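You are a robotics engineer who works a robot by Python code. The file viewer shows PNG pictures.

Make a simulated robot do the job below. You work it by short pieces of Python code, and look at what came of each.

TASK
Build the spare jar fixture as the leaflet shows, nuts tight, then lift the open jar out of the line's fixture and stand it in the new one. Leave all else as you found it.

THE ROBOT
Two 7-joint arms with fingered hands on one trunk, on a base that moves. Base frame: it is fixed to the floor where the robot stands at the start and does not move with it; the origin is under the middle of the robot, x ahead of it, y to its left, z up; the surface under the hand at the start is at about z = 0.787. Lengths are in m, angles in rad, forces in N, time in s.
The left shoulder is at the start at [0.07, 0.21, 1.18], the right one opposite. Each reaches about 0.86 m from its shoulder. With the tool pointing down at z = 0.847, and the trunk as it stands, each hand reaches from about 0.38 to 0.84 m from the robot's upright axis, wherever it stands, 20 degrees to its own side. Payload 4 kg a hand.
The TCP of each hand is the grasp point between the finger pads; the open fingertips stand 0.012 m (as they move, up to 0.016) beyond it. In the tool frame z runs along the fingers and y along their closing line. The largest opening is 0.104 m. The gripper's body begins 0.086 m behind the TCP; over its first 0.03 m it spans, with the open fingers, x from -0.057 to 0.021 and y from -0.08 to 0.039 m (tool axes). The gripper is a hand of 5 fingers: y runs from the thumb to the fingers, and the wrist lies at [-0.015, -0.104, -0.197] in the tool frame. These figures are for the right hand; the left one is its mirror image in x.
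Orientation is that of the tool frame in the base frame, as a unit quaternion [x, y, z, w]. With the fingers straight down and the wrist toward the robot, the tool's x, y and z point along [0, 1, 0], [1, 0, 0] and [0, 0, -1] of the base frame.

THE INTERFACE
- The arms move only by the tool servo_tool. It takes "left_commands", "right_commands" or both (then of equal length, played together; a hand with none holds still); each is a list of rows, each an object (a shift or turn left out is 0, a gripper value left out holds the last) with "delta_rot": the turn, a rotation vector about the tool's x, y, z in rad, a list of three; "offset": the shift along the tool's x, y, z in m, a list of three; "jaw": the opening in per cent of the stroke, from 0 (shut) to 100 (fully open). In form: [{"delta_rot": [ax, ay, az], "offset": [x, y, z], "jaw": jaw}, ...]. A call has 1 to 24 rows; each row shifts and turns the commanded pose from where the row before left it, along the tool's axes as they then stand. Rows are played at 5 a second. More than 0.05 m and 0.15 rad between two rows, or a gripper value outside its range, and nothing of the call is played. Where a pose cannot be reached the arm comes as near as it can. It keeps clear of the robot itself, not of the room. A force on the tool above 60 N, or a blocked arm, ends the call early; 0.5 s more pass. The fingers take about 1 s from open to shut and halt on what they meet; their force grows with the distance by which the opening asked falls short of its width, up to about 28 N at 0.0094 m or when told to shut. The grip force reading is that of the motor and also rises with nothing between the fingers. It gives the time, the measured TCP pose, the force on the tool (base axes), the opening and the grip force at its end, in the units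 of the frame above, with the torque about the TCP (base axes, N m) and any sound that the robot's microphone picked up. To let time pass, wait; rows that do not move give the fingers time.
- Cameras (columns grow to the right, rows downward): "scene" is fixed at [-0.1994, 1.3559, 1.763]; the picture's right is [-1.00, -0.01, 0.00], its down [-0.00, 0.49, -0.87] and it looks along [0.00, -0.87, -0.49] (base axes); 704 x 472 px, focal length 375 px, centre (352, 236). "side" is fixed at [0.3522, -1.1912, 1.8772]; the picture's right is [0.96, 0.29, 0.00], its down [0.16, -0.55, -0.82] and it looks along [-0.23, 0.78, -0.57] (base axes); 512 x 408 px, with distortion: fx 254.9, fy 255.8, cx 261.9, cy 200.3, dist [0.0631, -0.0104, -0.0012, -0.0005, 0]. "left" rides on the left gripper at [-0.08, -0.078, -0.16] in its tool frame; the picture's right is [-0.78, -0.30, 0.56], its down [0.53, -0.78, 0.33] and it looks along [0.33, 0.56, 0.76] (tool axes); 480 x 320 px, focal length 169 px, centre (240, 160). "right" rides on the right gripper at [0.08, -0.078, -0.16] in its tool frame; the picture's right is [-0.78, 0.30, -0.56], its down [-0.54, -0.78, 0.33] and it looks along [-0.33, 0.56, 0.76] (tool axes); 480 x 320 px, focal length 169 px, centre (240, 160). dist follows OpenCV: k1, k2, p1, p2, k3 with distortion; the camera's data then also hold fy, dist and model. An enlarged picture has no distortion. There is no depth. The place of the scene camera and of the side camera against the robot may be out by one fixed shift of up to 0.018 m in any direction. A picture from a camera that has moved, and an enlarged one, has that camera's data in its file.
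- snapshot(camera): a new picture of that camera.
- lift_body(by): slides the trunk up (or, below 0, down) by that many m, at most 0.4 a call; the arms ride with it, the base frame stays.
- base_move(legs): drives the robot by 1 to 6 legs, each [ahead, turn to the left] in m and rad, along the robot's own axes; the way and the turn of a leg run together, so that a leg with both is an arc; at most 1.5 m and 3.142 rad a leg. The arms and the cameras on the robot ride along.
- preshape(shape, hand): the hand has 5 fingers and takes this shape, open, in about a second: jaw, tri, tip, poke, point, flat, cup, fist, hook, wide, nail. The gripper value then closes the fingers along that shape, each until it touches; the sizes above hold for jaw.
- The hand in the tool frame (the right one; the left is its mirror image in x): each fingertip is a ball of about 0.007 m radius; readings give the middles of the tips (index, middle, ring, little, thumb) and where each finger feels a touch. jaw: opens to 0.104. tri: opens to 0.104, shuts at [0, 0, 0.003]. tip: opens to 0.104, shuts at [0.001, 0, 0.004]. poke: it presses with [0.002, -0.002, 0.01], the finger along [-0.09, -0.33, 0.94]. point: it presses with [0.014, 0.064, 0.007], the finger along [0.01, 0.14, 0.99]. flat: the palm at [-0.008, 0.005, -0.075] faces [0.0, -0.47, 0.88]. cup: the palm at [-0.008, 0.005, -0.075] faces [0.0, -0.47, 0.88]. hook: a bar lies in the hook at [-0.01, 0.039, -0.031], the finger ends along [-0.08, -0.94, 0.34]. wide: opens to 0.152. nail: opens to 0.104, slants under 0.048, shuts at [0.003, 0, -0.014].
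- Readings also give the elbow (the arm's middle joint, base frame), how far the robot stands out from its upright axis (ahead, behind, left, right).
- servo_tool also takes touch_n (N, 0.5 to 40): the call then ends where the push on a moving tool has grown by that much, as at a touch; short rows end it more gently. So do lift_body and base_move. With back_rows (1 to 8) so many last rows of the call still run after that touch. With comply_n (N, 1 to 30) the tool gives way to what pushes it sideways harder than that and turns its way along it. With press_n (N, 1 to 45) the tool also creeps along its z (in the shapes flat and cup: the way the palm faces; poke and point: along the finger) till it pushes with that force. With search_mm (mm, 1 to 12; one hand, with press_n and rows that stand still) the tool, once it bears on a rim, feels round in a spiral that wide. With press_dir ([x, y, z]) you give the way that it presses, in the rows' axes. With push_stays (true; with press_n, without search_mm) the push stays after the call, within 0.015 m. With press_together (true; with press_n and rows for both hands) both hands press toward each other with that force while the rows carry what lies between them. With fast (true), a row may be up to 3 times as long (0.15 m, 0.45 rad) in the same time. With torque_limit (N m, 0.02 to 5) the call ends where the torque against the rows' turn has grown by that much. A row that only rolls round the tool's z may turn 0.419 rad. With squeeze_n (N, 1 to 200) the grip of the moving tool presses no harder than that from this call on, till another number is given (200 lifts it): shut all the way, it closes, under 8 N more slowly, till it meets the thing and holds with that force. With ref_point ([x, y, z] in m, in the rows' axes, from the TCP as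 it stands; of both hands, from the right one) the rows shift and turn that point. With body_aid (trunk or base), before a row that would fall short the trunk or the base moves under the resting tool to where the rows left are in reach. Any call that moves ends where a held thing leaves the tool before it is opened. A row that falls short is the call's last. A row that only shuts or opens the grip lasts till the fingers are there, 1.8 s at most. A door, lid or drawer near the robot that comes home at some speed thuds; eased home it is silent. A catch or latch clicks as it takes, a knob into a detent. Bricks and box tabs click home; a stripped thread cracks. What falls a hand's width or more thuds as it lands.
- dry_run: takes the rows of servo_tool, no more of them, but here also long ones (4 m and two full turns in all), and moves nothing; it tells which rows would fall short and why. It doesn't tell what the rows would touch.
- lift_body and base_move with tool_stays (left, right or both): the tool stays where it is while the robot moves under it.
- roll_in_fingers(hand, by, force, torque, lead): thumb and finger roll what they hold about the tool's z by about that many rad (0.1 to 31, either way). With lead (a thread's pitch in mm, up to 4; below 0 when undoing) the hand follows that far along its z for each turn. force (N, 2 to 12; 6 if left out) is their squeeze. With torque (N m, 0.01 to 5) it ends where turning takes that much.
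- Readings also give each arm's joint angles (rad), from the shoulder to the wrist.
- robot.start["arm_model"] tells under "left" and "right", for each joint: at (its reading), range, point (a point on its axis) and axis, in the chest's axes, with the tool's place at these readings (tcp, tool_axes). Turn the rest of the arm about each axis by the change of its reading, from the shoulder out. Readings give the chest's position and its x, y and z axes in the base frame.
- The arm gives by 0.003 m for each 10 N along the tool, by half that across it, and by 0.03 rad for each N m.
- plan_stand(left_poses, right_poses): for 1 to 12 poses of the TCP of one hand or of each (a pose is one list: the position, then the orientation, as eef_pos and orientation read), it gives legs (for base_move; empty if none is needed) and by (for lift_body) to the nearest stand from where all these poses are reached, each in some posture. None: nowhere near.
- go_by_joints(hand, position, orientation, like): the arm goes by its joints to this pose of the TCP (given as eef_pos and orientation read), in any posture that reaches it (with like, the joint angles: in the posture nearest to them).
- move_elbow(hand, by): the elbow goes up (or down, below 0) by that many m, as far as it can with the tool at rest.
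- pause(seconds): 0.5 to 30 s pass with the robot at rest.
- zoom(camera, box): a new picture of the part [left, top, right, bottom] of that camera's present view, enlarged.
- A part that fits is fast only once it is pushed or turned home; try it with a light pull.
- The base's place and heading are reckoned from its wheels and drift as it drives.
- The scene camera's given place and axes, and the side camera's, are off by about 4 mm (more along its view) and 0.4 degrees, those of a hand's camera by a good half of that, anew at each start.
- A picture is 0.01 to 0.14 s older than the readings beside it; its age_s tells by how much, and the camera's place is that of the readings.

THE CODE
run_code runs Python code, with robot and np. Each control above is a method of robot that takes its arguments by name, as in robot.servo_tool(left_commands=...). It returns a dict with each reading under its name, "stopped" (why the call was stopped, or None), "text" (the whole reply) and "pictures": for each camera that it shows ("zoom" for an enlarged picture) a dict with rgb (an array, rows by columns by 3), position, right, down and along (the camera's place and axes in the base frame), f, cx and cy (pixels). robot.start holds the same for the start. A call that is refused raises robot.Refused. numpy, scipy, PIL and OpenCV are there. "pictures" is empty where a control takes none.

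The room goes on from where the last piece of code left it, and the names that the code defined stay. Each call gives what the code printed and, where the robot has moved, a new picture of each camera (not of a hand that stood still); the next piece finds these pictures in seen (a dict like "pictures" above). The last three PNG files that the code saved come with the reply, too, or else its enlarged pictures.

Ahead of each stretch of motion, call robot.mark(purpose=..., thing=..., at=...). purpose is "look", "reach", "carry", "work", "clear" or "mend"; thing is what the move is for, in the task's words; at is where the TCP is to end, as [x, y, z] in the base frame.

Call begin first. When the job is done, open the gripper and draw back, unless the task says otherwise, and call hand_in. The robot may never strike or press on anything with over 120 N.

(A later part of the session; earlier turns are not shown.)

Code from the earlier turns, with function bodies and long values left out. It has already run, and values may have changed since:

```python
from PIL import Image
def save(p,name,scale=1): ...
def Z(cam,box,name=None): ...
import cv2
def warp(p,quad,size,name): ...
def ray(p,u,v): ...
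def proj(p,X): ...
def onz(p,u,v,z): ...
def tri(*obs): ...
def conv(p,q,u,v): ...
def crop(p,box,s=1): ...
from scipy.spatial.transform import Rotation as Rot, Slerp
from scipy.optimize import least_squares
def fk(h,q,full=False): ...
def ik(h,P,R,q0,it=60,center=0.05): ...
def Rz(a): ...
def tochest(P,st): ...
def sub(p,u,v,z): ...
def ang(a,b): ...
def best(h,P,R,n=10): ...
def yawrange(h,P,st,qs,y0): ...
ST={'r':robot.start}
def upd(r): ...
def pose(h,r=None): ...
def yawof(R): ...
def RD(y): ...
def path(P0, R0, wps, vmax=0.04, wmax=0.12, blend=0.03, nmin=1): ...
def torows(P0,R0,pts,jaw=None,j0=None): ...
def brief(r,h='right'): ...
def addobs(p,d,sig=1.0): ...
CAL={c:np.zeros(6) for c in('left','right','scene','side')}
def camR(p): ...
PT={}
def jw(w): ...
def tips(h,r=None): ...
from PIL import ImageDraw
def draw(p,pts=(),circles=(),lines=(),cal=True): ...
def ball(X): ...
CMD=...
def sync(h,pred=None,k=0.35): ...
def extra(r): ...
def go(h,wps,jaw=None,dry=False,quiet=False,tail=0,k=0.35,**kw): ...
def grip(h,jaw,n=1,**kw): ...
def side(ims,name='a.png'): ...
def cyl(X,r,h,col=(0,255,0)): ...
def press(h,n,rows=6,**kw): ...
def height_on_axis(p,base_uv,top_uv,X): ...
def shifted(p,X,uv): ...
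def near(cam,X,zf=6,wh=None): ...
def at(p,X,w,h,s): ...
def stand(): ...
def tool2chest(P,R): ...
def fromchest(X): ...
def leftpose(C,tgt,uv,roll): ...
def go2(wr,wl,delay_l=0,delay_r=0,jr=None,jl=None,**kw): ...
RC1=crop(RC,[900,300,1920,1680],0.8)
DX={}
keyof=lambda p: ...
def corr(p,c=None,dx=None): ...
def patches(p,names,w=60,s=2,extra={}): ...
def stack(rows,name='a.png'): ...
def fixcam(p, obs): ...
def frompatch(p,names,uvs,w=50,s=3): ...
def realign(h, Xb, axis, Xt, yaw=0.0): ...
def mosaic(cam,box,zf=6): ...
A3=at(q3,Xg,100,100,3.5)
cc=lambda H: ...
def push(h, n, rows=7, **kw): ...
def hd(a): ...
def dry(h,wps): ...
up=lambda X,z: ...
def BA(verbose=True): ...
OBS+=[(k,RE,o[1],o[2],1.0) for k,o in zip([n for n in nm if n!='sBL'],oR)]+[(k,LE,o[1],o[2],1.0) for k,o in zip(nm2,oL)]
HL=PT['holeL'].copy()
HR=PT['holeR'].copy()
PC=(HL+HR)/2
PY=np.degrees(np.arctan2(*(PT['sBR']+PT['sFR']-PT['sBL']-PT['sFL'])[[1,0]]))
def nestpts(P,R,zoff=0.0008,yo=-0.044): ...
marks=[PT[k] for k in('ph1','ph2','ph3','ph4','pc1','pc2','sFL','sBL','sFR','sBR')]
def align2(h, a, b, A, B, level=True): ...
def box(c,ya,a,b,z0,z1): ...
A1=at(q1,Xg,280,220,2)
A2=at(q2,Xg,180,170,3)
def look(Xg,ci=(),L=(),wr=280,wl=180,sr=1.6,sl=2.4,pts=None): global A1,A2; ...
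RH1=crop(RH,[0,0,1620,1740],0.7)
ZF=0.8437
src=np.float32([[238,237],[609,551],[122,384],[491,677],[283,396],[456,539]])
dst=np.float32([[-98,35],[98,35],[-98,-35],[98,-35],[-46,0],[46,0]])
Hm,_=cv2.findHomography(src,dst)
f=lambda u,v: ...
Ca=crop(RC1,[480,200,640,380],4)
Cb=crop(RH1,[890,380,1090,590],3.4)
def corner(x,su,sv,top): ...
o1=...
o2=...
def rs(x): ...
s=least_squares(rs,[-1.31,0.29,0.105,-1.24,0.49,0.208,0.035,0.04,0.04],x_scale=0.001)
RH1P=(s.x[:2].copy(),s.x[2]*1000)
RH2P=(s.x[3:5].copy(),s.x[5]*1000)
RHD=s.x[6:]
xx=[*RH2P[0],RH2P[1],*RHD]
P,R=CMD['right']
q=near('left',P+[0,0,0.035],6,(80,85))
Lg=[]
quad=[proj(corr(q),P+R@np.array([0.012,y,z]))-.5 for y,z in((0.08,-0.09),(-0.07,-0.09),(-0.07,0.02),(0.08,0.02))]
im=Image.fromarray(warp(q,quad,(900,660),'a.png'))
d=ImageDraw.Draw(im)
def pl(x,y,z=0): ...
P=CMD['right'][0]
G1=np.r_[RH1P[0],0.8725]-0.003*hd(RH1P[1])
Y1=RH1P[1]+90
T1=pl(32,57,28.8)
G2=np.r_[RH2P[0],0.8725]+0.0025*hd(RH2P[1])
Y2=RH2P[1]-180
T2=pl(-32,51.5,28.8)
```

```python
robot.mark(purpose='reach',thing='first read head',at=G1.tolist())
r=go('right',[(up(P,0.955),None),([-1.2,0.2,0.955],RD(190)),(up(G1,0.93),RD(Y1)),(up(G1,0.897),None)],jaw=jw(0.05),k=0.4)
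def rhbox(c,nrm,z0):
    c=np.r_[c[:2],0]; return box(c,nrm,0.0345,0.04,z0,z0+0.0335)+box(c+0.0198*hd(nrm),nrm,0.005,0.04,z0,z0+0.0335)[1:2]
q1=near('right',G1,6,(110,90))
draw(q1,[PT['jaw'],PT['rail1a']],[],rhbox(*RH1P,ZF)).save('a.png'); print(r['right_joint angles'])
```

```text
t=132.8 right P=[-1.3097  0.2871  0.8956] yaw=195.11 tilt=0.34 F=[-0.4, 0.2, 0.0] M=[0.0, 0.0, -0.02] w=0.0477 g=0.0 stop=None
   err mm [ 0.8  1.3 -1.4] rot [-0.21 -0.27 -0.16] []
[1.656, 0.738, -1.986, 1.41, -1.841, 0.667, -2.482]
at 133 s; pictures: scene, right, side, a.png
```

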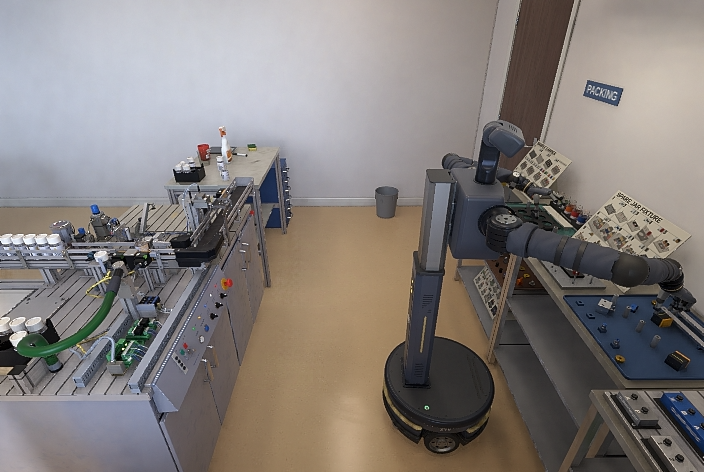

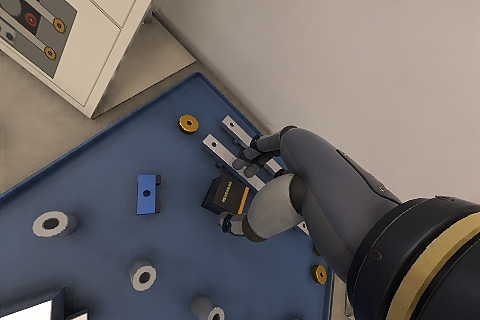

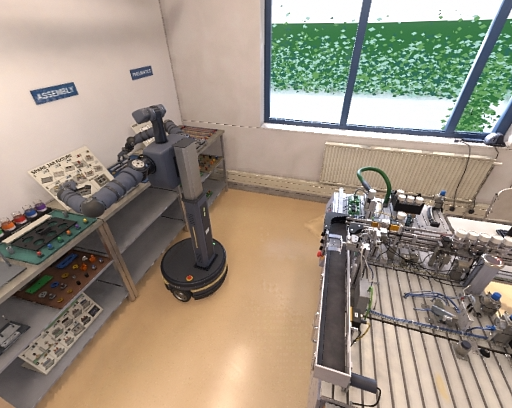

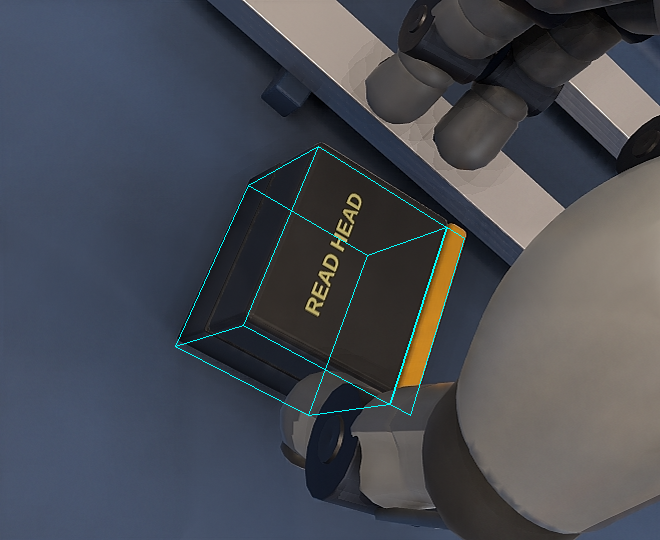

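```python
RJ=mosaic('right',[20,100,230,300])
r=go('right',[(G1+[-0.0004,-0.0003,0],RD(Y1))],vmax=0.01,k=0.3,quiet=True)
r=grip('right',0,squeeze_n=20)
robot.mark(purpose='carry',thing='first read head',at=pl(32,57,29).tolist())
T1h=pl(32,57,28.8+13+4)
r=go('right',[(up(G1,0.94),None),([-1.24,0.2,0.975],RD(150)),(up(T1h,0.975)+[0,0.01,0],RD(PY)),(T1h,None)],blend=0.02,k=0.0)
print(r['right_joint angles'])
look(pl(32,54,25),[],rhbox(pl(32,54),PY-90,PC[2]+0.017),wr=440,wl=260,sr=1.5,sl=2.5)
```

```text
t=135.3 right P=[-1.3102  0.2867  0.8736] yaw=195.11 tilt=0.23 F=[0.3, -0.3, -0.4] M=[-0.01, -0.01, -0.02] w=0.0332 g=19.9 stop=None
    [0.0096, 0.0232, 0.0039] [0.0008, -0.025, 0.0031] ['left_mean force: [0.14, 0.13, -0.14]', 'right_mean force: [0.13, 0.12, 0.13]', 'right_touch: [[0.0089, 0.0187, 0.0044], [-0.0093, 0.0203, 0.0033], -, -, [0.0, -0.02, 0.0025]]']
t=139.8 right P=[-1.177   0.0209  0.9011] yaw=96.30 tilt=0.16 F=[-0.4, -0.1, -1.8] M=[0.0, -0.01, 0.01] w=0.0326 g=19.5 stop=None
   err mm [-0.2  1.  -0.3] rot [0.11 0.12 0.54] ['right_touch: [[0.0088, 0.0198, 0.0035], [-0.0097, 0.02, 0.0038], -, -, [0.0009, -0.02, 0.0036]]']
[1.531, -0.227, -1.806, 0.939, -1.772, 1.941, -0.501]
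left picture starts at x = 660
at 140 s; pictures: scene, right, side, a.png
```

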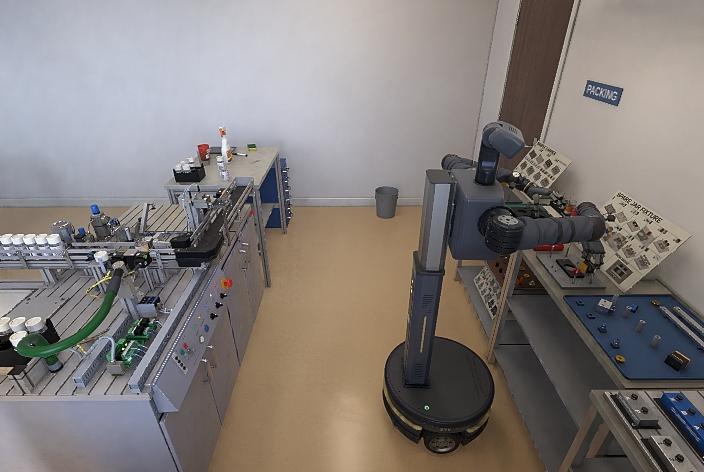

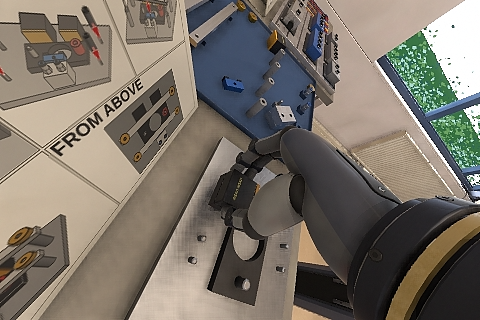

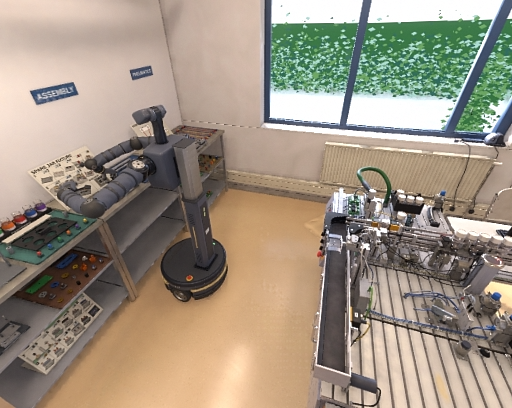

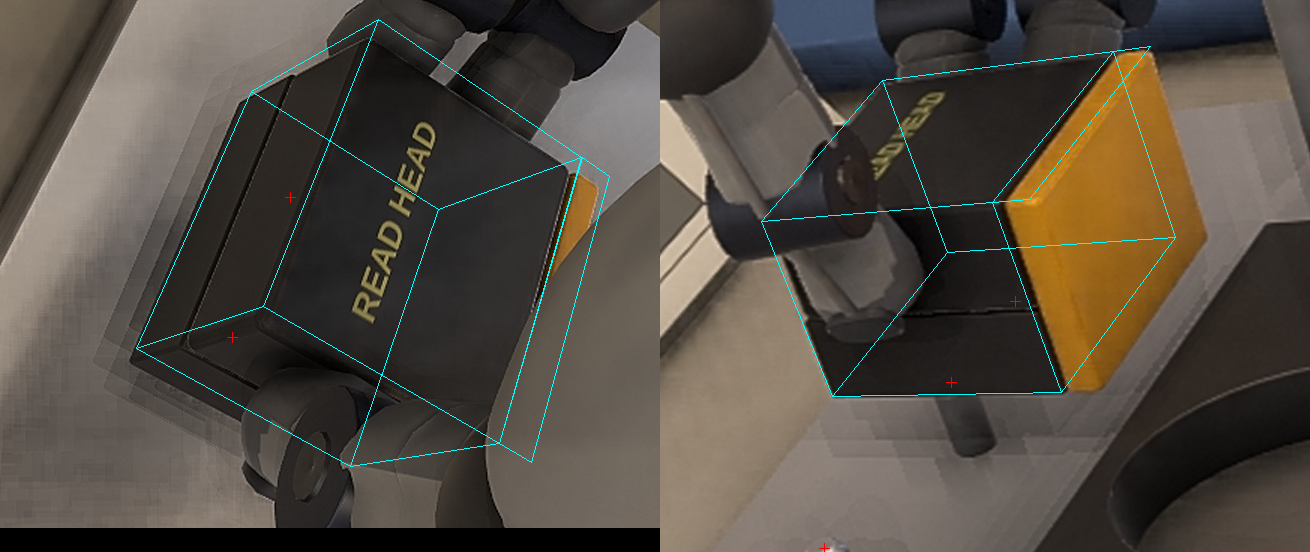

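```python
PT['dowL']=HL+[0,0,0.03]
def refs(names,w=44,s=3):
    global RP
    RP=[]; ims=[]
    for k in names:
        q=near('right',PT[k]); c=at(q,PT[k],w,w,s); RP.append((k,c)); im=Image.fromarray(c['rgb']); d=ImageDraw.Draw(im)
        u,v=proj(corr(c),PT[k])-.5; d.ellipse([u-1,v-1,u+1,v+1],fill=(255,0,0)); d.text((2,2),k,fill=(255,255,0)); ims.append(im)
    side(ims,'b.png')
def userefs(uvs,w=132):
    p=RP[0][1]; obs=[]
    for i,((k,c),uv) in enumerate(zip(RP,uvs)):
        if uv is None: continue
        u,v=conv(c,p,uv[0]-i*w+.5,uv[1]+.5)-.5; obs.append((PT[k],u,v))
    fixcam(p,obs)
refs(['ph1','ph2','dowL','pc1','pc2','cBR','sp1','jaw'])
```

```text
at 140 s; pictures: b.png
```

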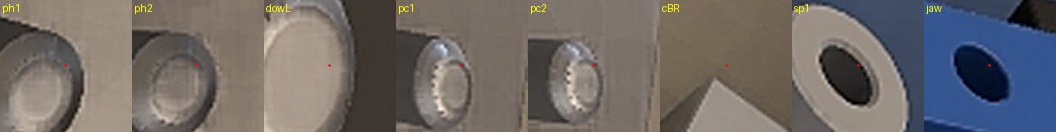

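```python
userefs([(42,90),(178,86),None,(452,85),(585,80),(716,78),(847,74),(981,73)])
def fitbody(obs,X0,nrm):
    # obs: (pic,u,v,(a,b,c)) body coords: a along heading nrm, b to its left, c up from the bottom centre X0
    R0=Rz(np.radians(nrm))
    def rs(x):
        Q=Rot.from_rotvec(x[3:]).as_matrix()@R0
        return np.r_[np.concatenate([(proj(corr(o[0]),X0+x[:3]+Q@np.array(o[3]))-np.array(o[1:3])-.5)*1014/o[0]['f'] for o in obs]),x[3:5]/0.03]
    s=least_squares(rs,np.zeros(6),x_scale=0.001,loss='soft_l1',f_scale=2)
    print('off mm (plate x,y,z)',np.round([s.x[:3]@hd(PY)*1000,s.x[:3]@hd(PY+90)*1000,s.x[2]*1000],1),'rot',np.round(np.degrees(s.x[3:]),2),'res',np.round(s.fun[:-2],1))
    return s.x
def undo(h,x,X0,dz=0.0,kr=1.0):
    P,R=CMD[h]; Q=Rot.from_rotvec(-x[3:]*kr).as_matrix(); Xb=X0+x[:3]
    return np.array([X0[0],X0[1],Xb[2]+dz])+Q@(P-Xb),Q@R
a_,b_,h_=0.0172,0.02,0.0335
X0=pl(32,54,17)
x=fitbody([(A1,371,36,(-a_,b_,h_)),(A1,571,172,(a_,b_,h_)),(A1,260,321,(-a_,-b_,h_)),(A1,130,360,(-a_,-b_,0)),(A1,241,103,(-a_,b_,0)),
 (A2,175,398,(-a_,-b_,0)),(A2,408,392,(a_,-b_,0)),(A2,341,203,(a_,-b_,h_)),(A2,227,82,(-a_,b_,h_)),(A2,459,54,(a_,b_,h_))],X0,PY-90)
```

```text
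fix right [0.4 1.2 0.3 1.  0.2 0.5] rms 0.41
off mm (plate x,y,z) [-0.3 -0.3 -0.7] rot [-0.63  0.71  0.41] res [ 0.5 -2.6  1.5 -2.6 -0.2  0.5 -0.3  1.9  0.8 -0.2 -0.1  0.6 -1.2  1.9 -0.3  1.1  0.4  0.5  0.3  0.9]
at 140 s; pictures: none, as the robot has not moved
```

```python
Pn,Rn=undo('right',x,X0,kr=0.7)
robot.mark(purpose='work',thing='first read head',at=pl(32,57,29).tolist())
r=go('right',[(Pn+[0,0,-0.001],Rn),(Pn+[0,0,-0.022],None)],vmax=0.004,touch_n=5,blend=0)
print('dz',pose('right')[0][2]-Pn[2])
look(pl(32,54,15),[],rhbox(pl(32,54),PY-90,PC[2]),wr=440,wl=260,sr=1.1,sl=2.2)
```

```text
t=141.2 right P=[-1.1772  0.0203  0.8973] yaw=95.85 tilt=0.83 F=[0.1, -0.4, -0.3] M=[0.0, 0.0, 0.04] w=0.0325 g=20.3 stop=stopped in row 4 (right hand): the force on the tool changed by as much as was asked; the commanded pose now lies on the row's line, as far along as the tool got
   err mm [ 0.2  0.3 18. ] rot [0.27 0.07 0.37] ['right_touch: [[0.0093, 0.0202, 0.0031], [-0.0092, 0.0207, 0.0035], -, -, [-0.0008, -0.0196, 0.0032]]', "stopped in row 4 (right hand): the force on the tool changed by as much as was asked; the commanded pose now lies on the row's line, as far along as the tool got"]
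dz -0.0040380333996338225
left picture starts at x = 484
at 141 s; pictures: scene, right, side, a.png
```

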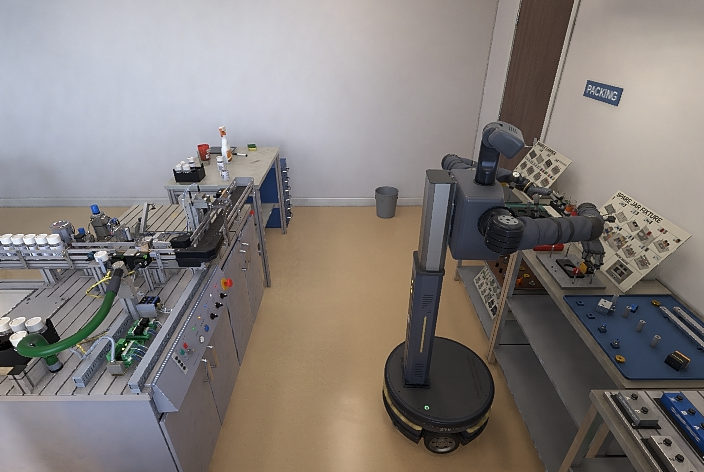

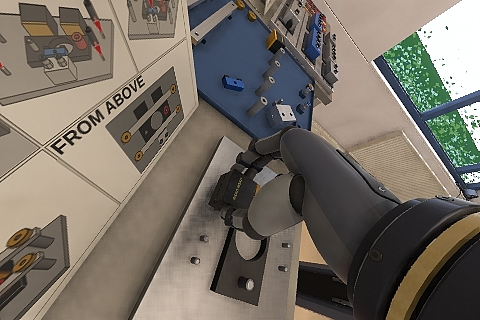

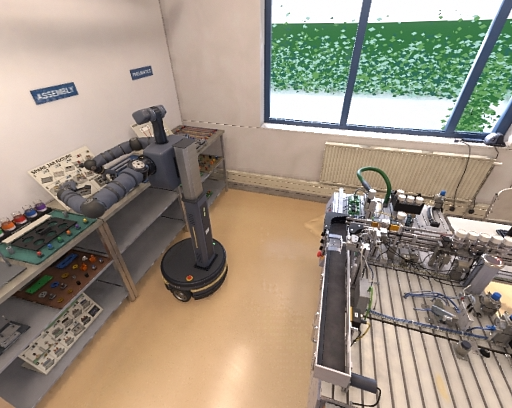

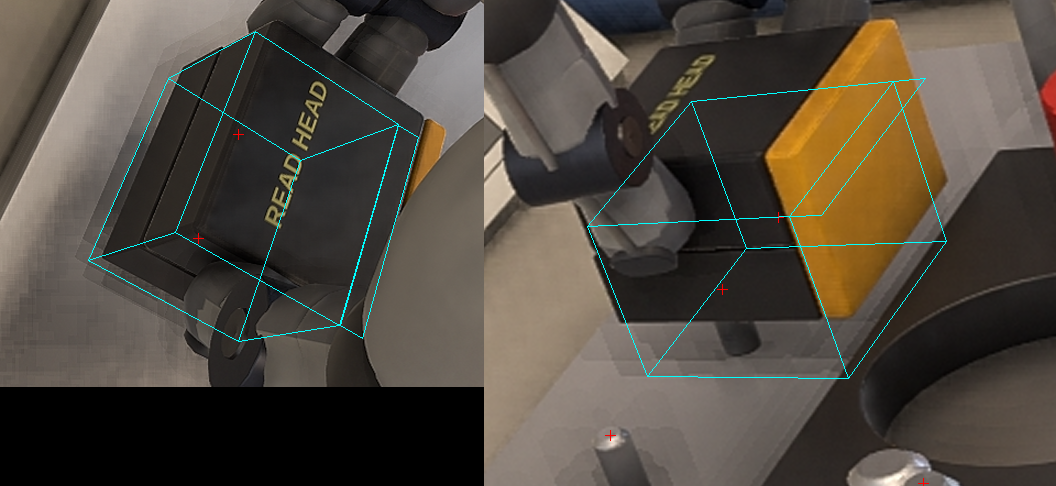

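```python
TV=mosaic('right',[100,70,190,180],6); save(TV,'b.png',1.6)
q2=near('left',pl(32,54,10)); q3=near('scene',pl(32,54,10))
ci=[(pl(21,57.9,0),0.003,(255,0,0)),(pl(43,57.9,0),0.003,(255,0,0))]
side([draw(at(q2,pl(25,54,10),180,130,4),[],ci,rhbox(pl(32,54),PY-90,PC[2]+0.0128)),draw(at(q3,pl(32,54,15),120,110,5),[],ci,rhbox(pl(32,54),PY-90,PC[2]+0.0128))])
```

```text
at 141 s; pictures: b.png, a.png
```

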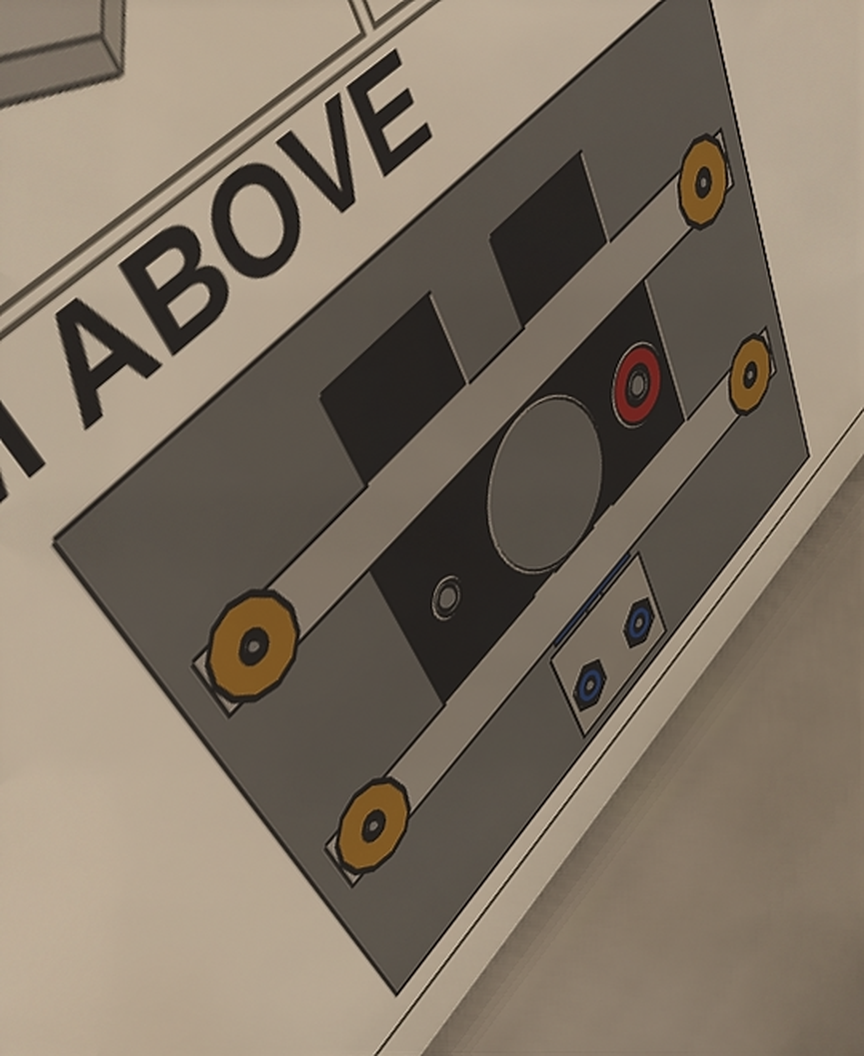

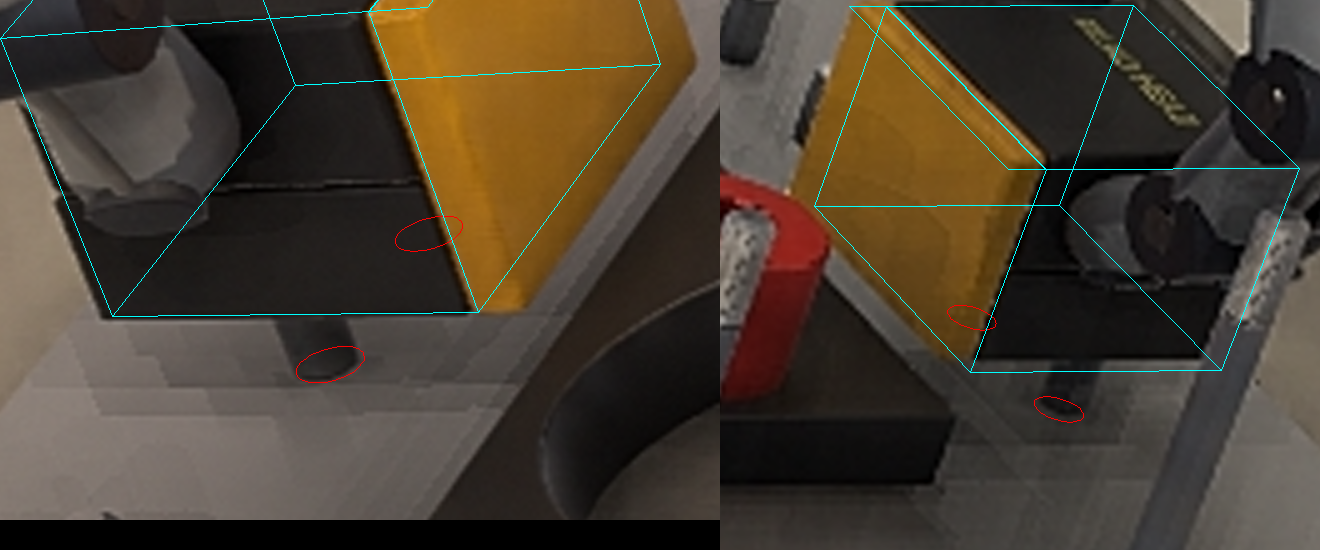

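```python
src=np.float32([[253,646],[702,182],[373,825],[749,374],[447,597],[638,384]]); Hm,_=cv2.findHomography(src,dst)
for n_,uv in {'cBL':(54,541),'cFL':(397,995),'cFR':(809,457),'hL bl':(320,397),'hL br':(431,292),'hR bl':(489,238),'hR br':(582,151),'cyl fl':(584,738),'cyl fr':(666,631),'cyl bl':(551,658),'cyl br':(639,551)}.items(): print(n_,f(*uv),end='; ')
B2=at(q2,pl(25,54,10),180,130,4); B3=at(q3,pl(32,54,15),120,110,5)
s2=shifted(B2,pl(21,57.9,0),(329,363)); s3=shifted(B3,pl(43,57.9,0),(342,407))
print()
print(tri((s2,103.5,319.5),(corr(A1),108,260)))
for nm_,q,uv in(('L back-bottom',s2,(103,319)),('L front-bottom',s2,(472,316)),('S front-bottom',s3,(254,358)),('S edge',s3,(470,358))):
    for z in(12,12.8,13.6):
        d=onz(q,uv[0]+.5,uv[1]+.5,PC[2]+z/1000)-PC; print(nm_,z,round(d@hd(PY)*1000,1),round(d@hd(PY+90)*1000,1),end=' | ')
    print()
```

```text
cBL [-119.4   87.4]; cFL [-120.1  -88.2]; cFR [120.4 -89.4]; hL bl [-52.2  70.5]; hL br [-11.6  70.8]; hR bl [11.7 70.7]; hR br [52.6 70.8]; cyl fl [-24.6 -84.6]; cyl fr [ 23.7 -84.7]; cyl bl [-23.5 -48. ]; cyl br [ 24.3 -48.4]; 
(array([-1.1896, -0.003 ,  0.8683]), [0.0007756801296195251, 0.0007756801296192515])
L back-bottom 12 12.4 72.6 | L back-bottom 12.8 11.3 71.8 | L back-bottom 13.6 10.2 71.0 | 
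L front-bottom 12 12.2 37.5 | L front-bottom 12.8 11.1 36.8 | L front-bottom 13.6 10.1 36.1 | 
S front-bottom 12 48.1 39.3 | S front-bottom 12.8 49.2 38.4 | S front-bottom 13.6 50.3 37.6 | 
S edge 12 48.3 69.0 | S edge 12.8 49.5 68.1 | S edge 13.6 50.6 67.2 |
at 141 s; pictures: none, as the robot has not moved
```

```python
P1=up(Pn,0.8975)+0.0018*hd(PY)-0.0004*hd(PY+90); CMD['right']=(up(Pn,0.8972),Rn)
r=go('right',[(P1+[0,0,0.0005],None)],nmin=2,quiet=True,k=0)
r=go('right',[(P1+[0,0,-0.018],None)],vmax=0.003,touch_n=6,blend=0)
print('dz',pose('right')[0][2]-P1[2])
def look3(Xg,ci=(),L=(),w=(400,220,120),s=(1.1,2.2,4),pts=None):
    global A1,A2,A3
    pts=marks if pts is None else pts
    q1=near('right',Xg,6,(max(80,w[0]/6+4),max(53,w[0]*0.85/6+4))); q2=near('left',Xg,6,(max(80,w[1]/6+4),max(53,w[1]*0.85/6+4))); q3=near('scene',Xg)
    A1,A2,A3=[at(q,Xg,ww,ww*0.85,ss) for q,ww,ss in zip((q1,q2,q3),w,s)]
    side([draw(A,pts,ci,L) for A in(A1,A2,A3)]); print('offsets',A1['rgb'].shape[1],A1['rgb'].shape[1]+A2['rgb'].shape[1])
look3(pl(32,54,15),[],rhbox(pl(32,53.5),PY-90,PC[2]))
```

```text
t=143.8 right P=[-1.1769  0.0219  0.8835] yaw=95.73 tilt=0.51 F=[-0.2, -0.6, 1.1] M=[-0.07, -0.01, -0.03] w=0.0325 g=20.0 stop=stopped in row 8 (right hand): the force on the tool changed by as much as was asked; the commanded pose now lies on the row's line, as far along as the tool got
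   err mm [0.3 0.1 4. ] rot [0.03 0.29 0.25] ['right_touch: [[0.0089, 0.0197, 0.0033], [-0.0094, 0.0204, 0.0036], -, -, [-0.0003, -0.0198, 0.0029]]', "stopped in row 8 (right hand): the force on the tool changed by as much as was asked; the commanded pose now lies on the row's line, as far along as the tool got"]
dz -0.014000000000000012
offsets 440 924
at 144 s; pictures: scene, right, side, a.png
```

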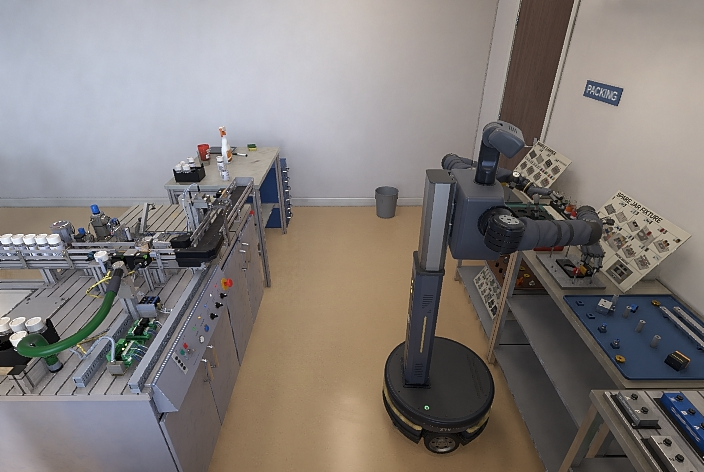

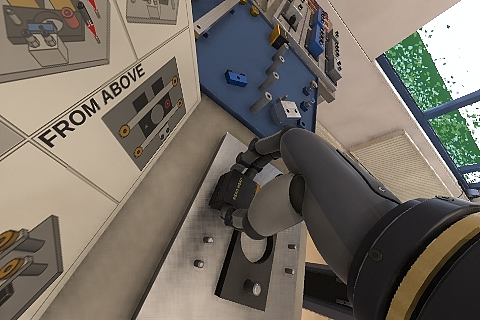

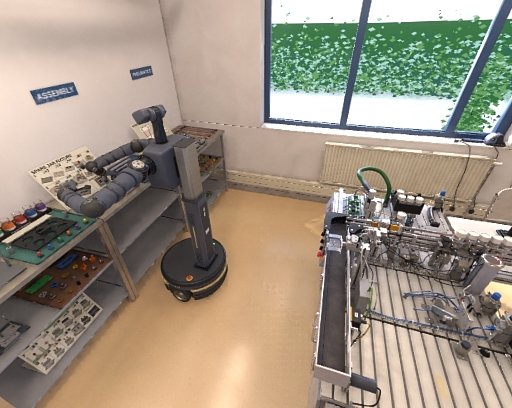

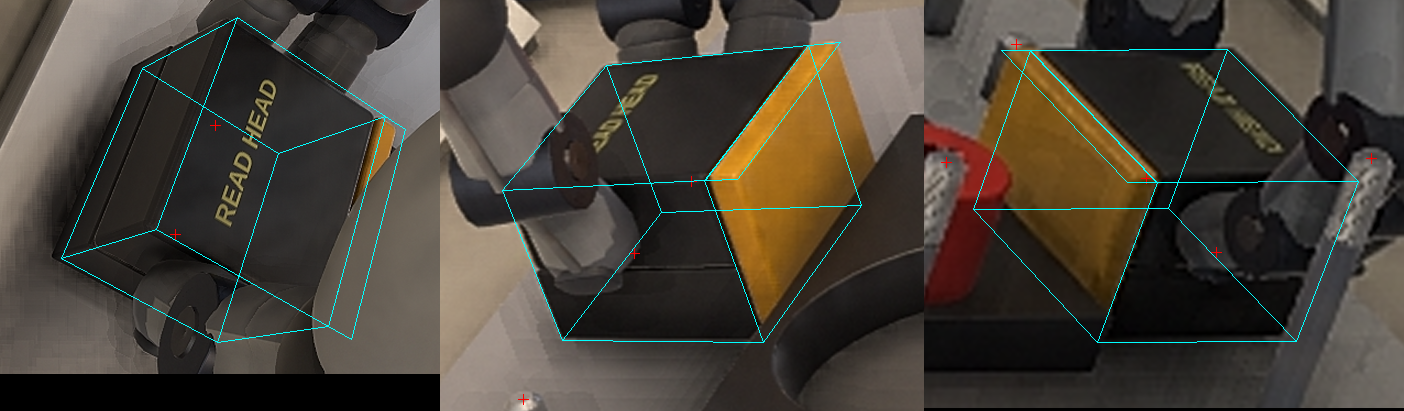

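```python
CMD['right']=(up(P1,0.8835),Rn)
r=push('right',16,5)
robot.mark(purpose='clear',thing='first read head',at=up(P1,0.96).tolist())
r=go('right',[(up(P1,0.8845),None)],jaw=jw(0.046),tail=1,quiet=True,k=0)
robot.mark(purpose='reach',thing='second read head',at=G2.tolist())
r=go('right',[(up(P1,0.96),None),([-1.2,0.25,0.97],RD(80)),(up(G2,0.94),RD(Y2)),(up(G2,0.897),None)],jaw=jw(0.051),blend=0.02,k=0.4)
print(r['right_joint angles'],r['right_elbow'])
q1=near('right',G2,6,(110,90)); q3=near('scene',G2); q2=near('left',pl(32,54,15))
side([draw(q1,[PT['sp4'],PT['nut4']],[],rhbox(*RH2P,ZF)),draw(at(q2,pl(32,54,15),220,190,2.5),marks,[],rhbox(pl(32,53.5),PY-90,PC[2]))])
```

```text
t=145.0 right P=[-1.1767  0.021   0.8841] yaw=95.62 tilt=0.57 F=[0.5, -1.6, 15.8] M=[-0.11, 0.02, -0.03] w=0.0329 g=20.3 stop=None
    ['right_mean force: [0.12, -1.3, 11.3]', 'right_touch: [[0.0093, 0.0193, 0.0045], [-0.0094, 0.0199, 0.0024], -, -, [-0.0008, -0.0206, 0.0027]]']
t=150.0 right P=[-1.2432  0.4865  0.8971] yaw=26.97 tilt=0.16 F=[-0.4, 0.1, -0.9] M=[0.0, -0.01, 0.04] w=0.0511 g=0.0 stop=None
   err mm [-0.4  0.8  0.1] rot [-0.16 -0.04  0.11] []
[1.531, 0.379, -2.162, 0.346, -1.325, 1.904, -0.538] [-1.026, 0.394, 1.1535]
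at 150 s; pictures: scene, right, side, a.png
```

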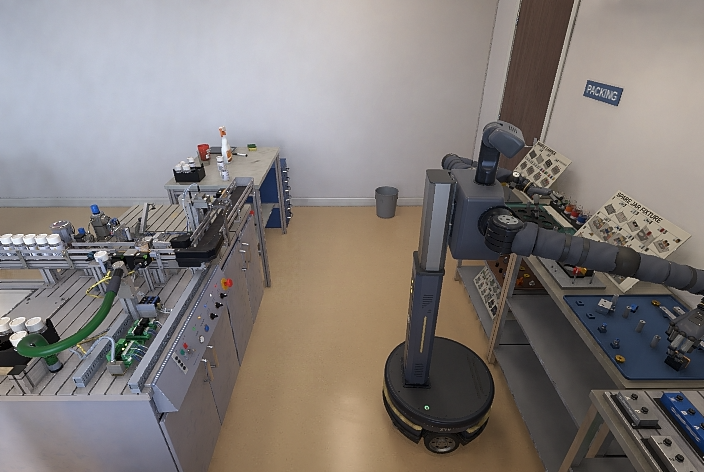

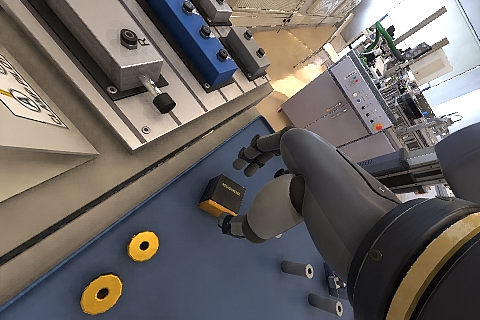

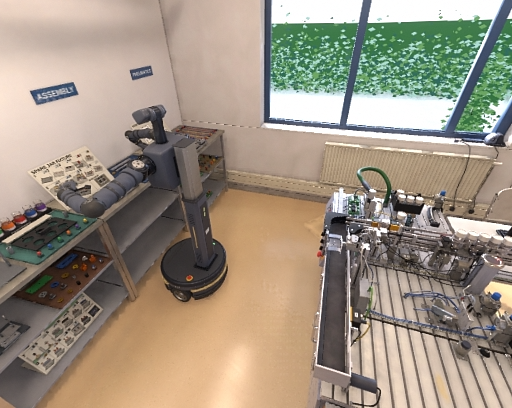

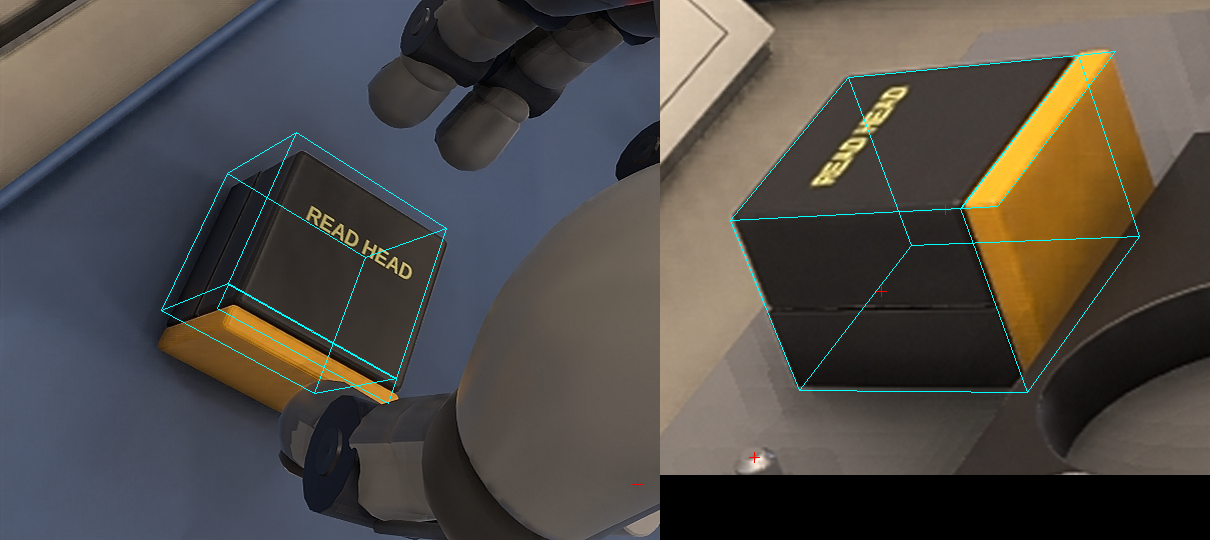

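```python
RK=q1
refs(['nut3','nut4','sp4','sp3','fit2'],w=66,s=2)
```

```text
at 150 s; pictures: b.png
```

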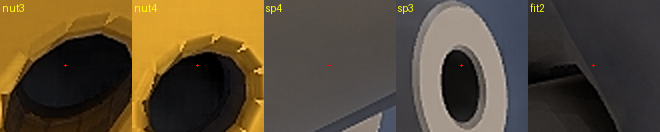

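```python
RK2=mosaic('right',[60,220,345,320]); ims=patches(RK2,['nut3','nut4','sp3','sp2'],200,1.3); side(ims,'b.png')
```

```text
at 150 s; pictures: b.png
```

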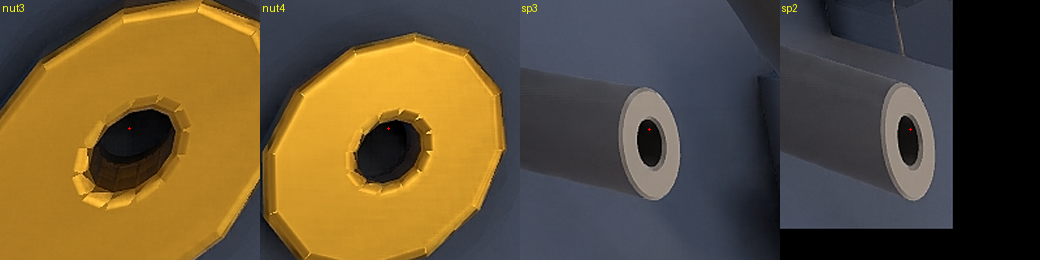

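```python
names=['nut3','nut4','sp3','sp2']; o=frompatch(RK2,names,[(132,152),(391,152),(651,143),(909,141)],200,1.3)
OBS+=[(k,RK2,x[1],x[2],1.5) for k,x in zip(names,o)]
addobs(RH1,{'sp2':(59,623),'sp3':(586,552),'sp4':(868,513),'rail1b':(749,157),'rail2b':(699,40),'nut3':(889,209),'nut4':(937,292),'fit1':(793,1108)},1.0)
old={k:v.copy() for k,v in PT.items()}
s=BA(False); print(np.round(CAL['right']*1000,1),np.round(CAL['left']*1000,1)); print({k:np.round(v*1000,1).tolist() for k,v in DX.items() if k in[keyof(o[1]) for o in OBS]})
print('; '.join(f'{k} {np.round((PT[k]-old[k])*1000,1)}' for k in ['holeL','holeR','sFL','sBR','nut3','nut4','sp1','sp4','fit1']))
def replate():
    global HL,HR,PC,PY,marks
    HL=PT['holeL'].copy(); HR=PT['holeR'].copy(); PC=(HL+HR)/2; PY=np.degrees(np.arctan2(*(PT['sBR']+PT['sFR']-PT['sBL']-PT['sFL'])[[1,0]])); PT['dowL']=HL+[0,0,0.03]
    marks=[PT[k] for k in('ph1','ph2','ph3','ph4','pc1','pc2','sFL','sBL','sFR','sBR','dowL')]; print(PC,PY)
replate()
X0=np.r_[RH2P[0],ZF]
x=fitbody([(RK,302,150,(-a_,-b_,h_)),(RK,447,241,(-a_,b_,h_)),(RK,234,303,(a_,-b_,h_)),(RK,232,188,(-a_,-b_,0)),(RK,167,325,(a_,-b_,0)),(Cb,246,248,(a_,b_,h_)),(Cb,443,112,(a_,-b_,h_)),(Cb,635,355,(-a_,-b_,h_)),(Cb,458,507,(-a_,b_,h_))],X0,RH2P[1]); print(x)
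```

```text
[-0.7  1.5  3.5 -0.3 -1.3 -3.2] [-0.5  1.3  2.8  0.3  1.2 -2.7]
{('left', (np.float64(-0.9959), np.float64(-0.0822), np.float64(1.2922))): [-0.4, 0.1, -0.3, 0.8, -0.2, 1.0], ('left', (np.float64(-0.9192), np.float64(-0.3183), np.float64(1.0684))): [0.4, -0.5, -0.2, 0.6, 0.4, -1.3], ('right', (np.float64(-1.0261), np.float64(0.1572), np.float64(1.3095))): [0.2, -0.2, -0.0, -0.2, 0.3, -0.7], ('right', (np.float64(-0.9944), np.float64(0.2058), np.float64(1.0807))): [-0.7, -0.0, -0.1, 0.9, 0.3, 1.7], ('right', (np.float64(-0.9882), np.float64(0.135), np.float64(1.0839))): [0.2, 0.6, 0.5, -0.9, 0.8, -0.7], ('right', (np.float64(-1.0321), np.float64(-0.0335), np.float64(1.0569))): [0.1, -0.3, -0.7, -0.2, -2.0, 0.4], ('left', (np.float64(-0.9226), np.float64(-0.297), np.float64(1.1048))): [-0.3, 0.0, 0.1, -0.6, 0.1, 0.9], ('right', (np.float64(-1.3927), np.float64(0.3565), np.float64(1.0531))): [0.2, -0.5, -0.2, -1.5, -0.1, -0.2], ('right', (np.float64(-1.1348), np.float64(0.306), np.float64(1.048))): [0.1, 0.2, -0.1, 0.7, -0.0, 1.1], ('right', (np.float64(-1.3484), np.float64(0.5215), np.float64(1.056))): [0.1, 0.5, 0.4, 0.0, -0.9, -0.7]}
holeL [-0.4 -0.5  0. ]; holeR [-0.4 -0.6  0. ]; sFL [-0.4 -0.5  0. ]; sBR [-0.4 -0.6  0.1]; nut3 [-0.4 -0.8  0.1]; nut4 [-0.6 -1.1  0.2]; sp1 [-0.5 -0.6  0. ]; sp4 [-0.6 -0.6 -0. ]; fit1 [-0.8 -0.1 -0.3]
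[-1.1173 -0.0067  0.8556] 95.7923773068199
off mm (plate x,y,z) [-2.   0.4  0.2] rot [-0.27 -0.24  0.52] res [-1.6 -2.   3.8  0.4 -0.2 -2.  -0.3 -0.4  0.1  0.8 -4.5 -1.  -2.1 -1.2  0.5 -0.2  0.2  2.8]
[-0.0002 -0.002   0.0002 -0.0047 -0.0042  0.0091]
at 150 s; pictures: none, as the robot has not moved
```

```python
RH2P=(RH2P[0]+x[:2],RH2P[1]+0.5); G2=np.r_[RH2P[0],0.8725]+0.0025*hd(RH2P[1]); Y2=RH2P[1]-180
r=go('right',[(up(G2,0.893),RD(Y2)),(G2,None)],vmax=0.01,k=0.3,quiet=True,blend=0.004)
r=grip('right',0,squeeze_n=20)
T2h=pl(-32,51,28.8+13.5+4)
robot.mark(purpose='carry',thing='second read head',at=pl(-32,51,29).tolist())
r=go('right',[(up(G2,0.945),None),([-1.2,0.3,0.975],RD(100)),(up(T2h,0.975)+[0,0.02,0],RD(PY+90)),(T2h,None)],blend=0.02,k=0.0,wmax=0.14)
print(r['right_joint angles'],r['right_elbow'])
look3(pl(-32,54,25),[],rhbox(pl(-32,53.5),PY-90,PC[2]+0.0175),w=(420,260,120),s=(1.3,2,4))
refs(['sBL','sFL','dowL','pc1','pc2','cBL'])
```

```text
t=152.3 right P=[-1.2452  0.4823  0.8746] yaw=27.64 tilt=0.00 F=[1.3, 0.1, -0.3] M=[-0.01, 0.0, -0.01] w=0.0359 g=19.9 stop=None
    [0.0089, 0.0231, 0.005] [0.0008, -0.0249, 0.0032] ['left_mean force: [-0.04, 0.09, -0.36]', 'right_mean force: [0.17, 0.18, -0.13]', 'right_touch: [[0.0094, 0.0198, 0.0039], [-0.0082, 0.0197, 0.0038], -, -, [0.0006, -0.0202, 0.0025]]']
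t=158.5 right P=[-1.1625 -0.0443  0.9009] yaw=185.75 tilt=0.23 F=[0.7, 0.7, -0.2] M=[-0.01, 0.01, -0.02] w=0.0318 g=19.8 stop=None
   err mm [ 2.3 -0.6 -1. ] rot [-0.17  0.15 -0.04] ['right_touch: [[0.0092, 0.0192, 0.004], [-0.0085, 0.0186, 0.0043], -, -, [-0.0004, -0.0205, 0.0032]]']
[1.759, -0.024, -2.035, 1.573, -2.084, 1.133, -1.372] [-1.0344, 0.2597, 1.2319]
offsets 546 1066
at 159 s; pictures: scene, right, side, a.png, b.png
```

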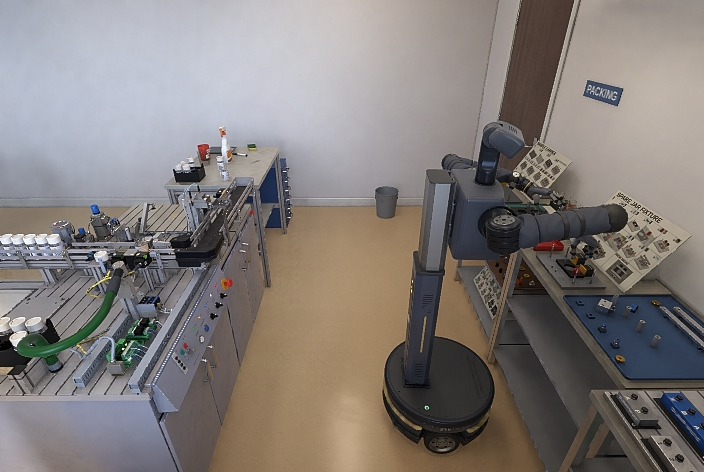

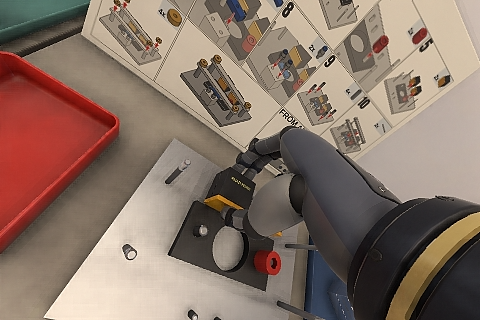

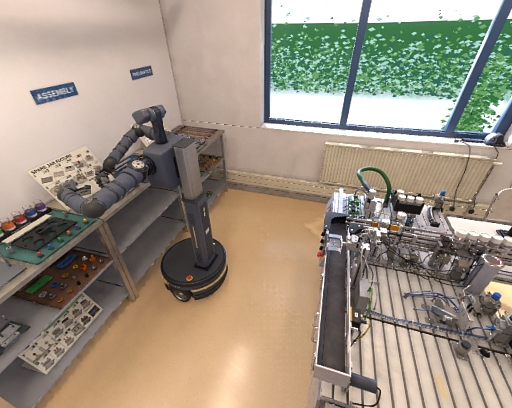

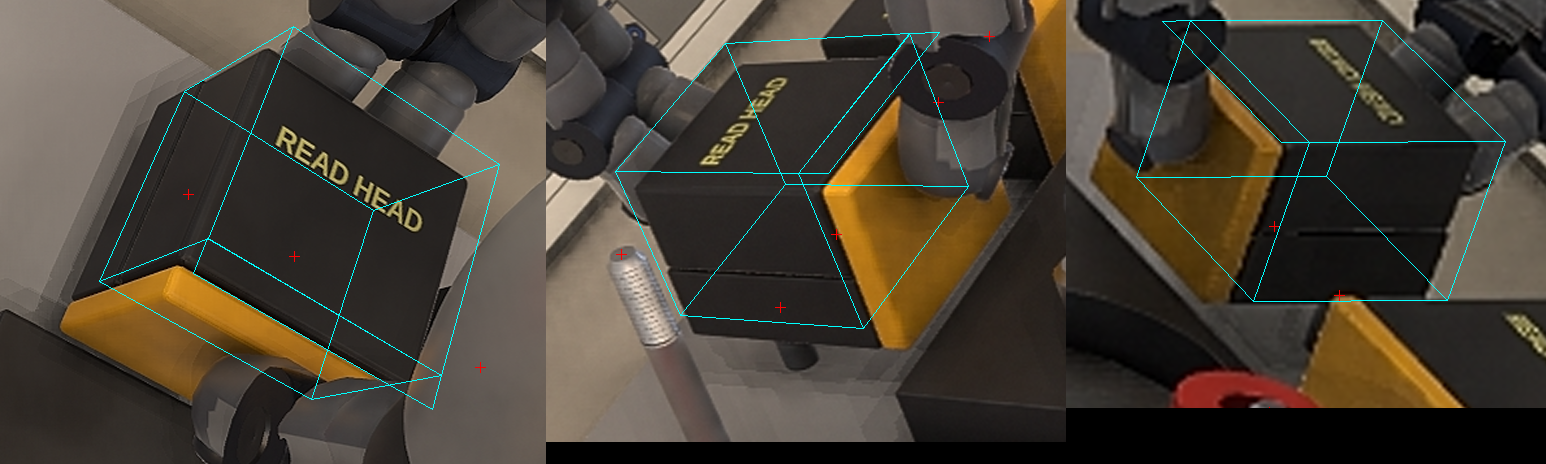

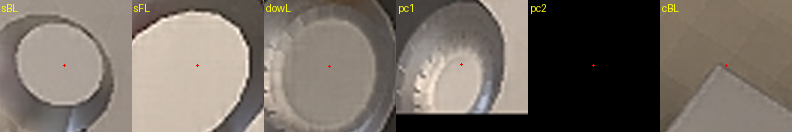

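```python
userefs([(60,64),(190,74),(329,71),(457,84),None,(720,65)])
def shiftpic(p,X,uv):
    q=dict(p); d=np.array(uv)+.5-proj(corr(p),X); q['cx']+=d[0]; q['cy']+=d[1]; return q
B2=shiftpic(A2,PT['sBL'],(80,252)); print(proj(corr(A3),pl(12,31.5,33.5)))
X0=pl(-32,53.5,17.5)
x=fitbody([(A1,271,47,(-a_,-b_,h_)),(A1,468,183,(-a_,b_,h_)),(A1,182,255,(a_,-b_,h_)),(A1,72,302,(a_,-b_,0)),(A1,158,105,(-a_,-b_,0)),
(B2,90,190,(-a_,-b_,h_)),(B2,275,187,(a_,-b_,h_)),(B2,150,336,(-a_,-b_,0)),(B2,338,347,(a_,-b_,0)),(B2,197,64,(-a_,b_,h_)),
(A3,219,145,(a_,b_,h_)),(A3,413,141,(-a_,b_,h_)),(A3,165,303,(a_,b_,0)),(A3,357,300,(-a_,b_,0)),(A3,301,26,(-a_,-b_,h_))],X0,PY-90)
```

```text
fix right [ 0.   0.2 -0.6  0.1  2.3  0.2] rms 0.54
[260.8943 302.1597]
off mm (plate x,y,z) [-2.1 -2.9 -3.6] rot [-1.5  -0.77  0.19] res [-1.8 -2.2  2.7 -0.9  0.7  1.5 -0.5 -3.3 -0.7  0.9 -0.3 -1.  -0.4  0.8  2.1 -0.7  0.3  0.3  1.9 -0.6  0.1  1.4  0.1  1.9 -0.7  1.1 -0.7  1.5 -1.   0.7]
at 159 s; pictures: none, as the robot has not moved
```

```python
Pn,Rn=undo('right',x,X0,dz=0.0015,kr=0.8)
robot.mark(purpose='work',thing='second read head',at=pl(-32,51,30).tolist())
r=go('right',[(Pn,Rn)],nmin=2,k=0)
r=go('right',[(Pn+[0,0,-0.021],None)],vmax=0.003,touch_n=6,blend=0)
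print('dz',pose('right')[0][2]-Pn[2])
look3(pl(-32,54,15),[],rhbox(pl(-32,53.5),PY-90,PC[2]),w=(420,260,120),s=(1,1.7,3.4))
```

```text
t=159.4 right P=[-1.1664 -0.0421  0.9019] yaw=185.85 tilt=1.53 F=[0.0, 0.2, -1.6] M=[-0.02, 0.0, 0.02] w=0.0318 g=19.4 stop=None
   err mm [ 1.2  0.5 -1.5] rot [0.06 0.26 0.2 ] ['right_touch: [[0.0091, 0.0189, 0.0047], [-0.0079, 0.0186, 0.0039], -, -, [-0.0005, -0.0208, 0.0032]]']
t=161.7 right P=[-1.1666 -0.0427  0.8855] yaw=185.76 tilt=1.31 F=[1.1, 0.6, 1.1] M=[0.02, -0.01, 0.01] w=0.0316 g=19.4 stop=stopped in row 9 (right hand): the force on the tool changed by as much as was asked; the commanded pose now lies on the row's line, as far along as the tool got
   err mm [ 1.  -0.1  3.1] rot [-0.1   0.09  0.12] ['right_touch: [[0.0084, 0.019, 0.0042], [-0.0086, 0.0196, 0.0038], -, -, [0.0005, -0.0208, 0.0027]]', "stopped in row 9 (right hand): the force on the tool changed by as much as was asked; the commanded pose now lies on the row's line, as far along as the tool got"]
dz -0.01793219654363265
offsets 420 862
at 162 s; pictures: scene, right, side, a.png
```

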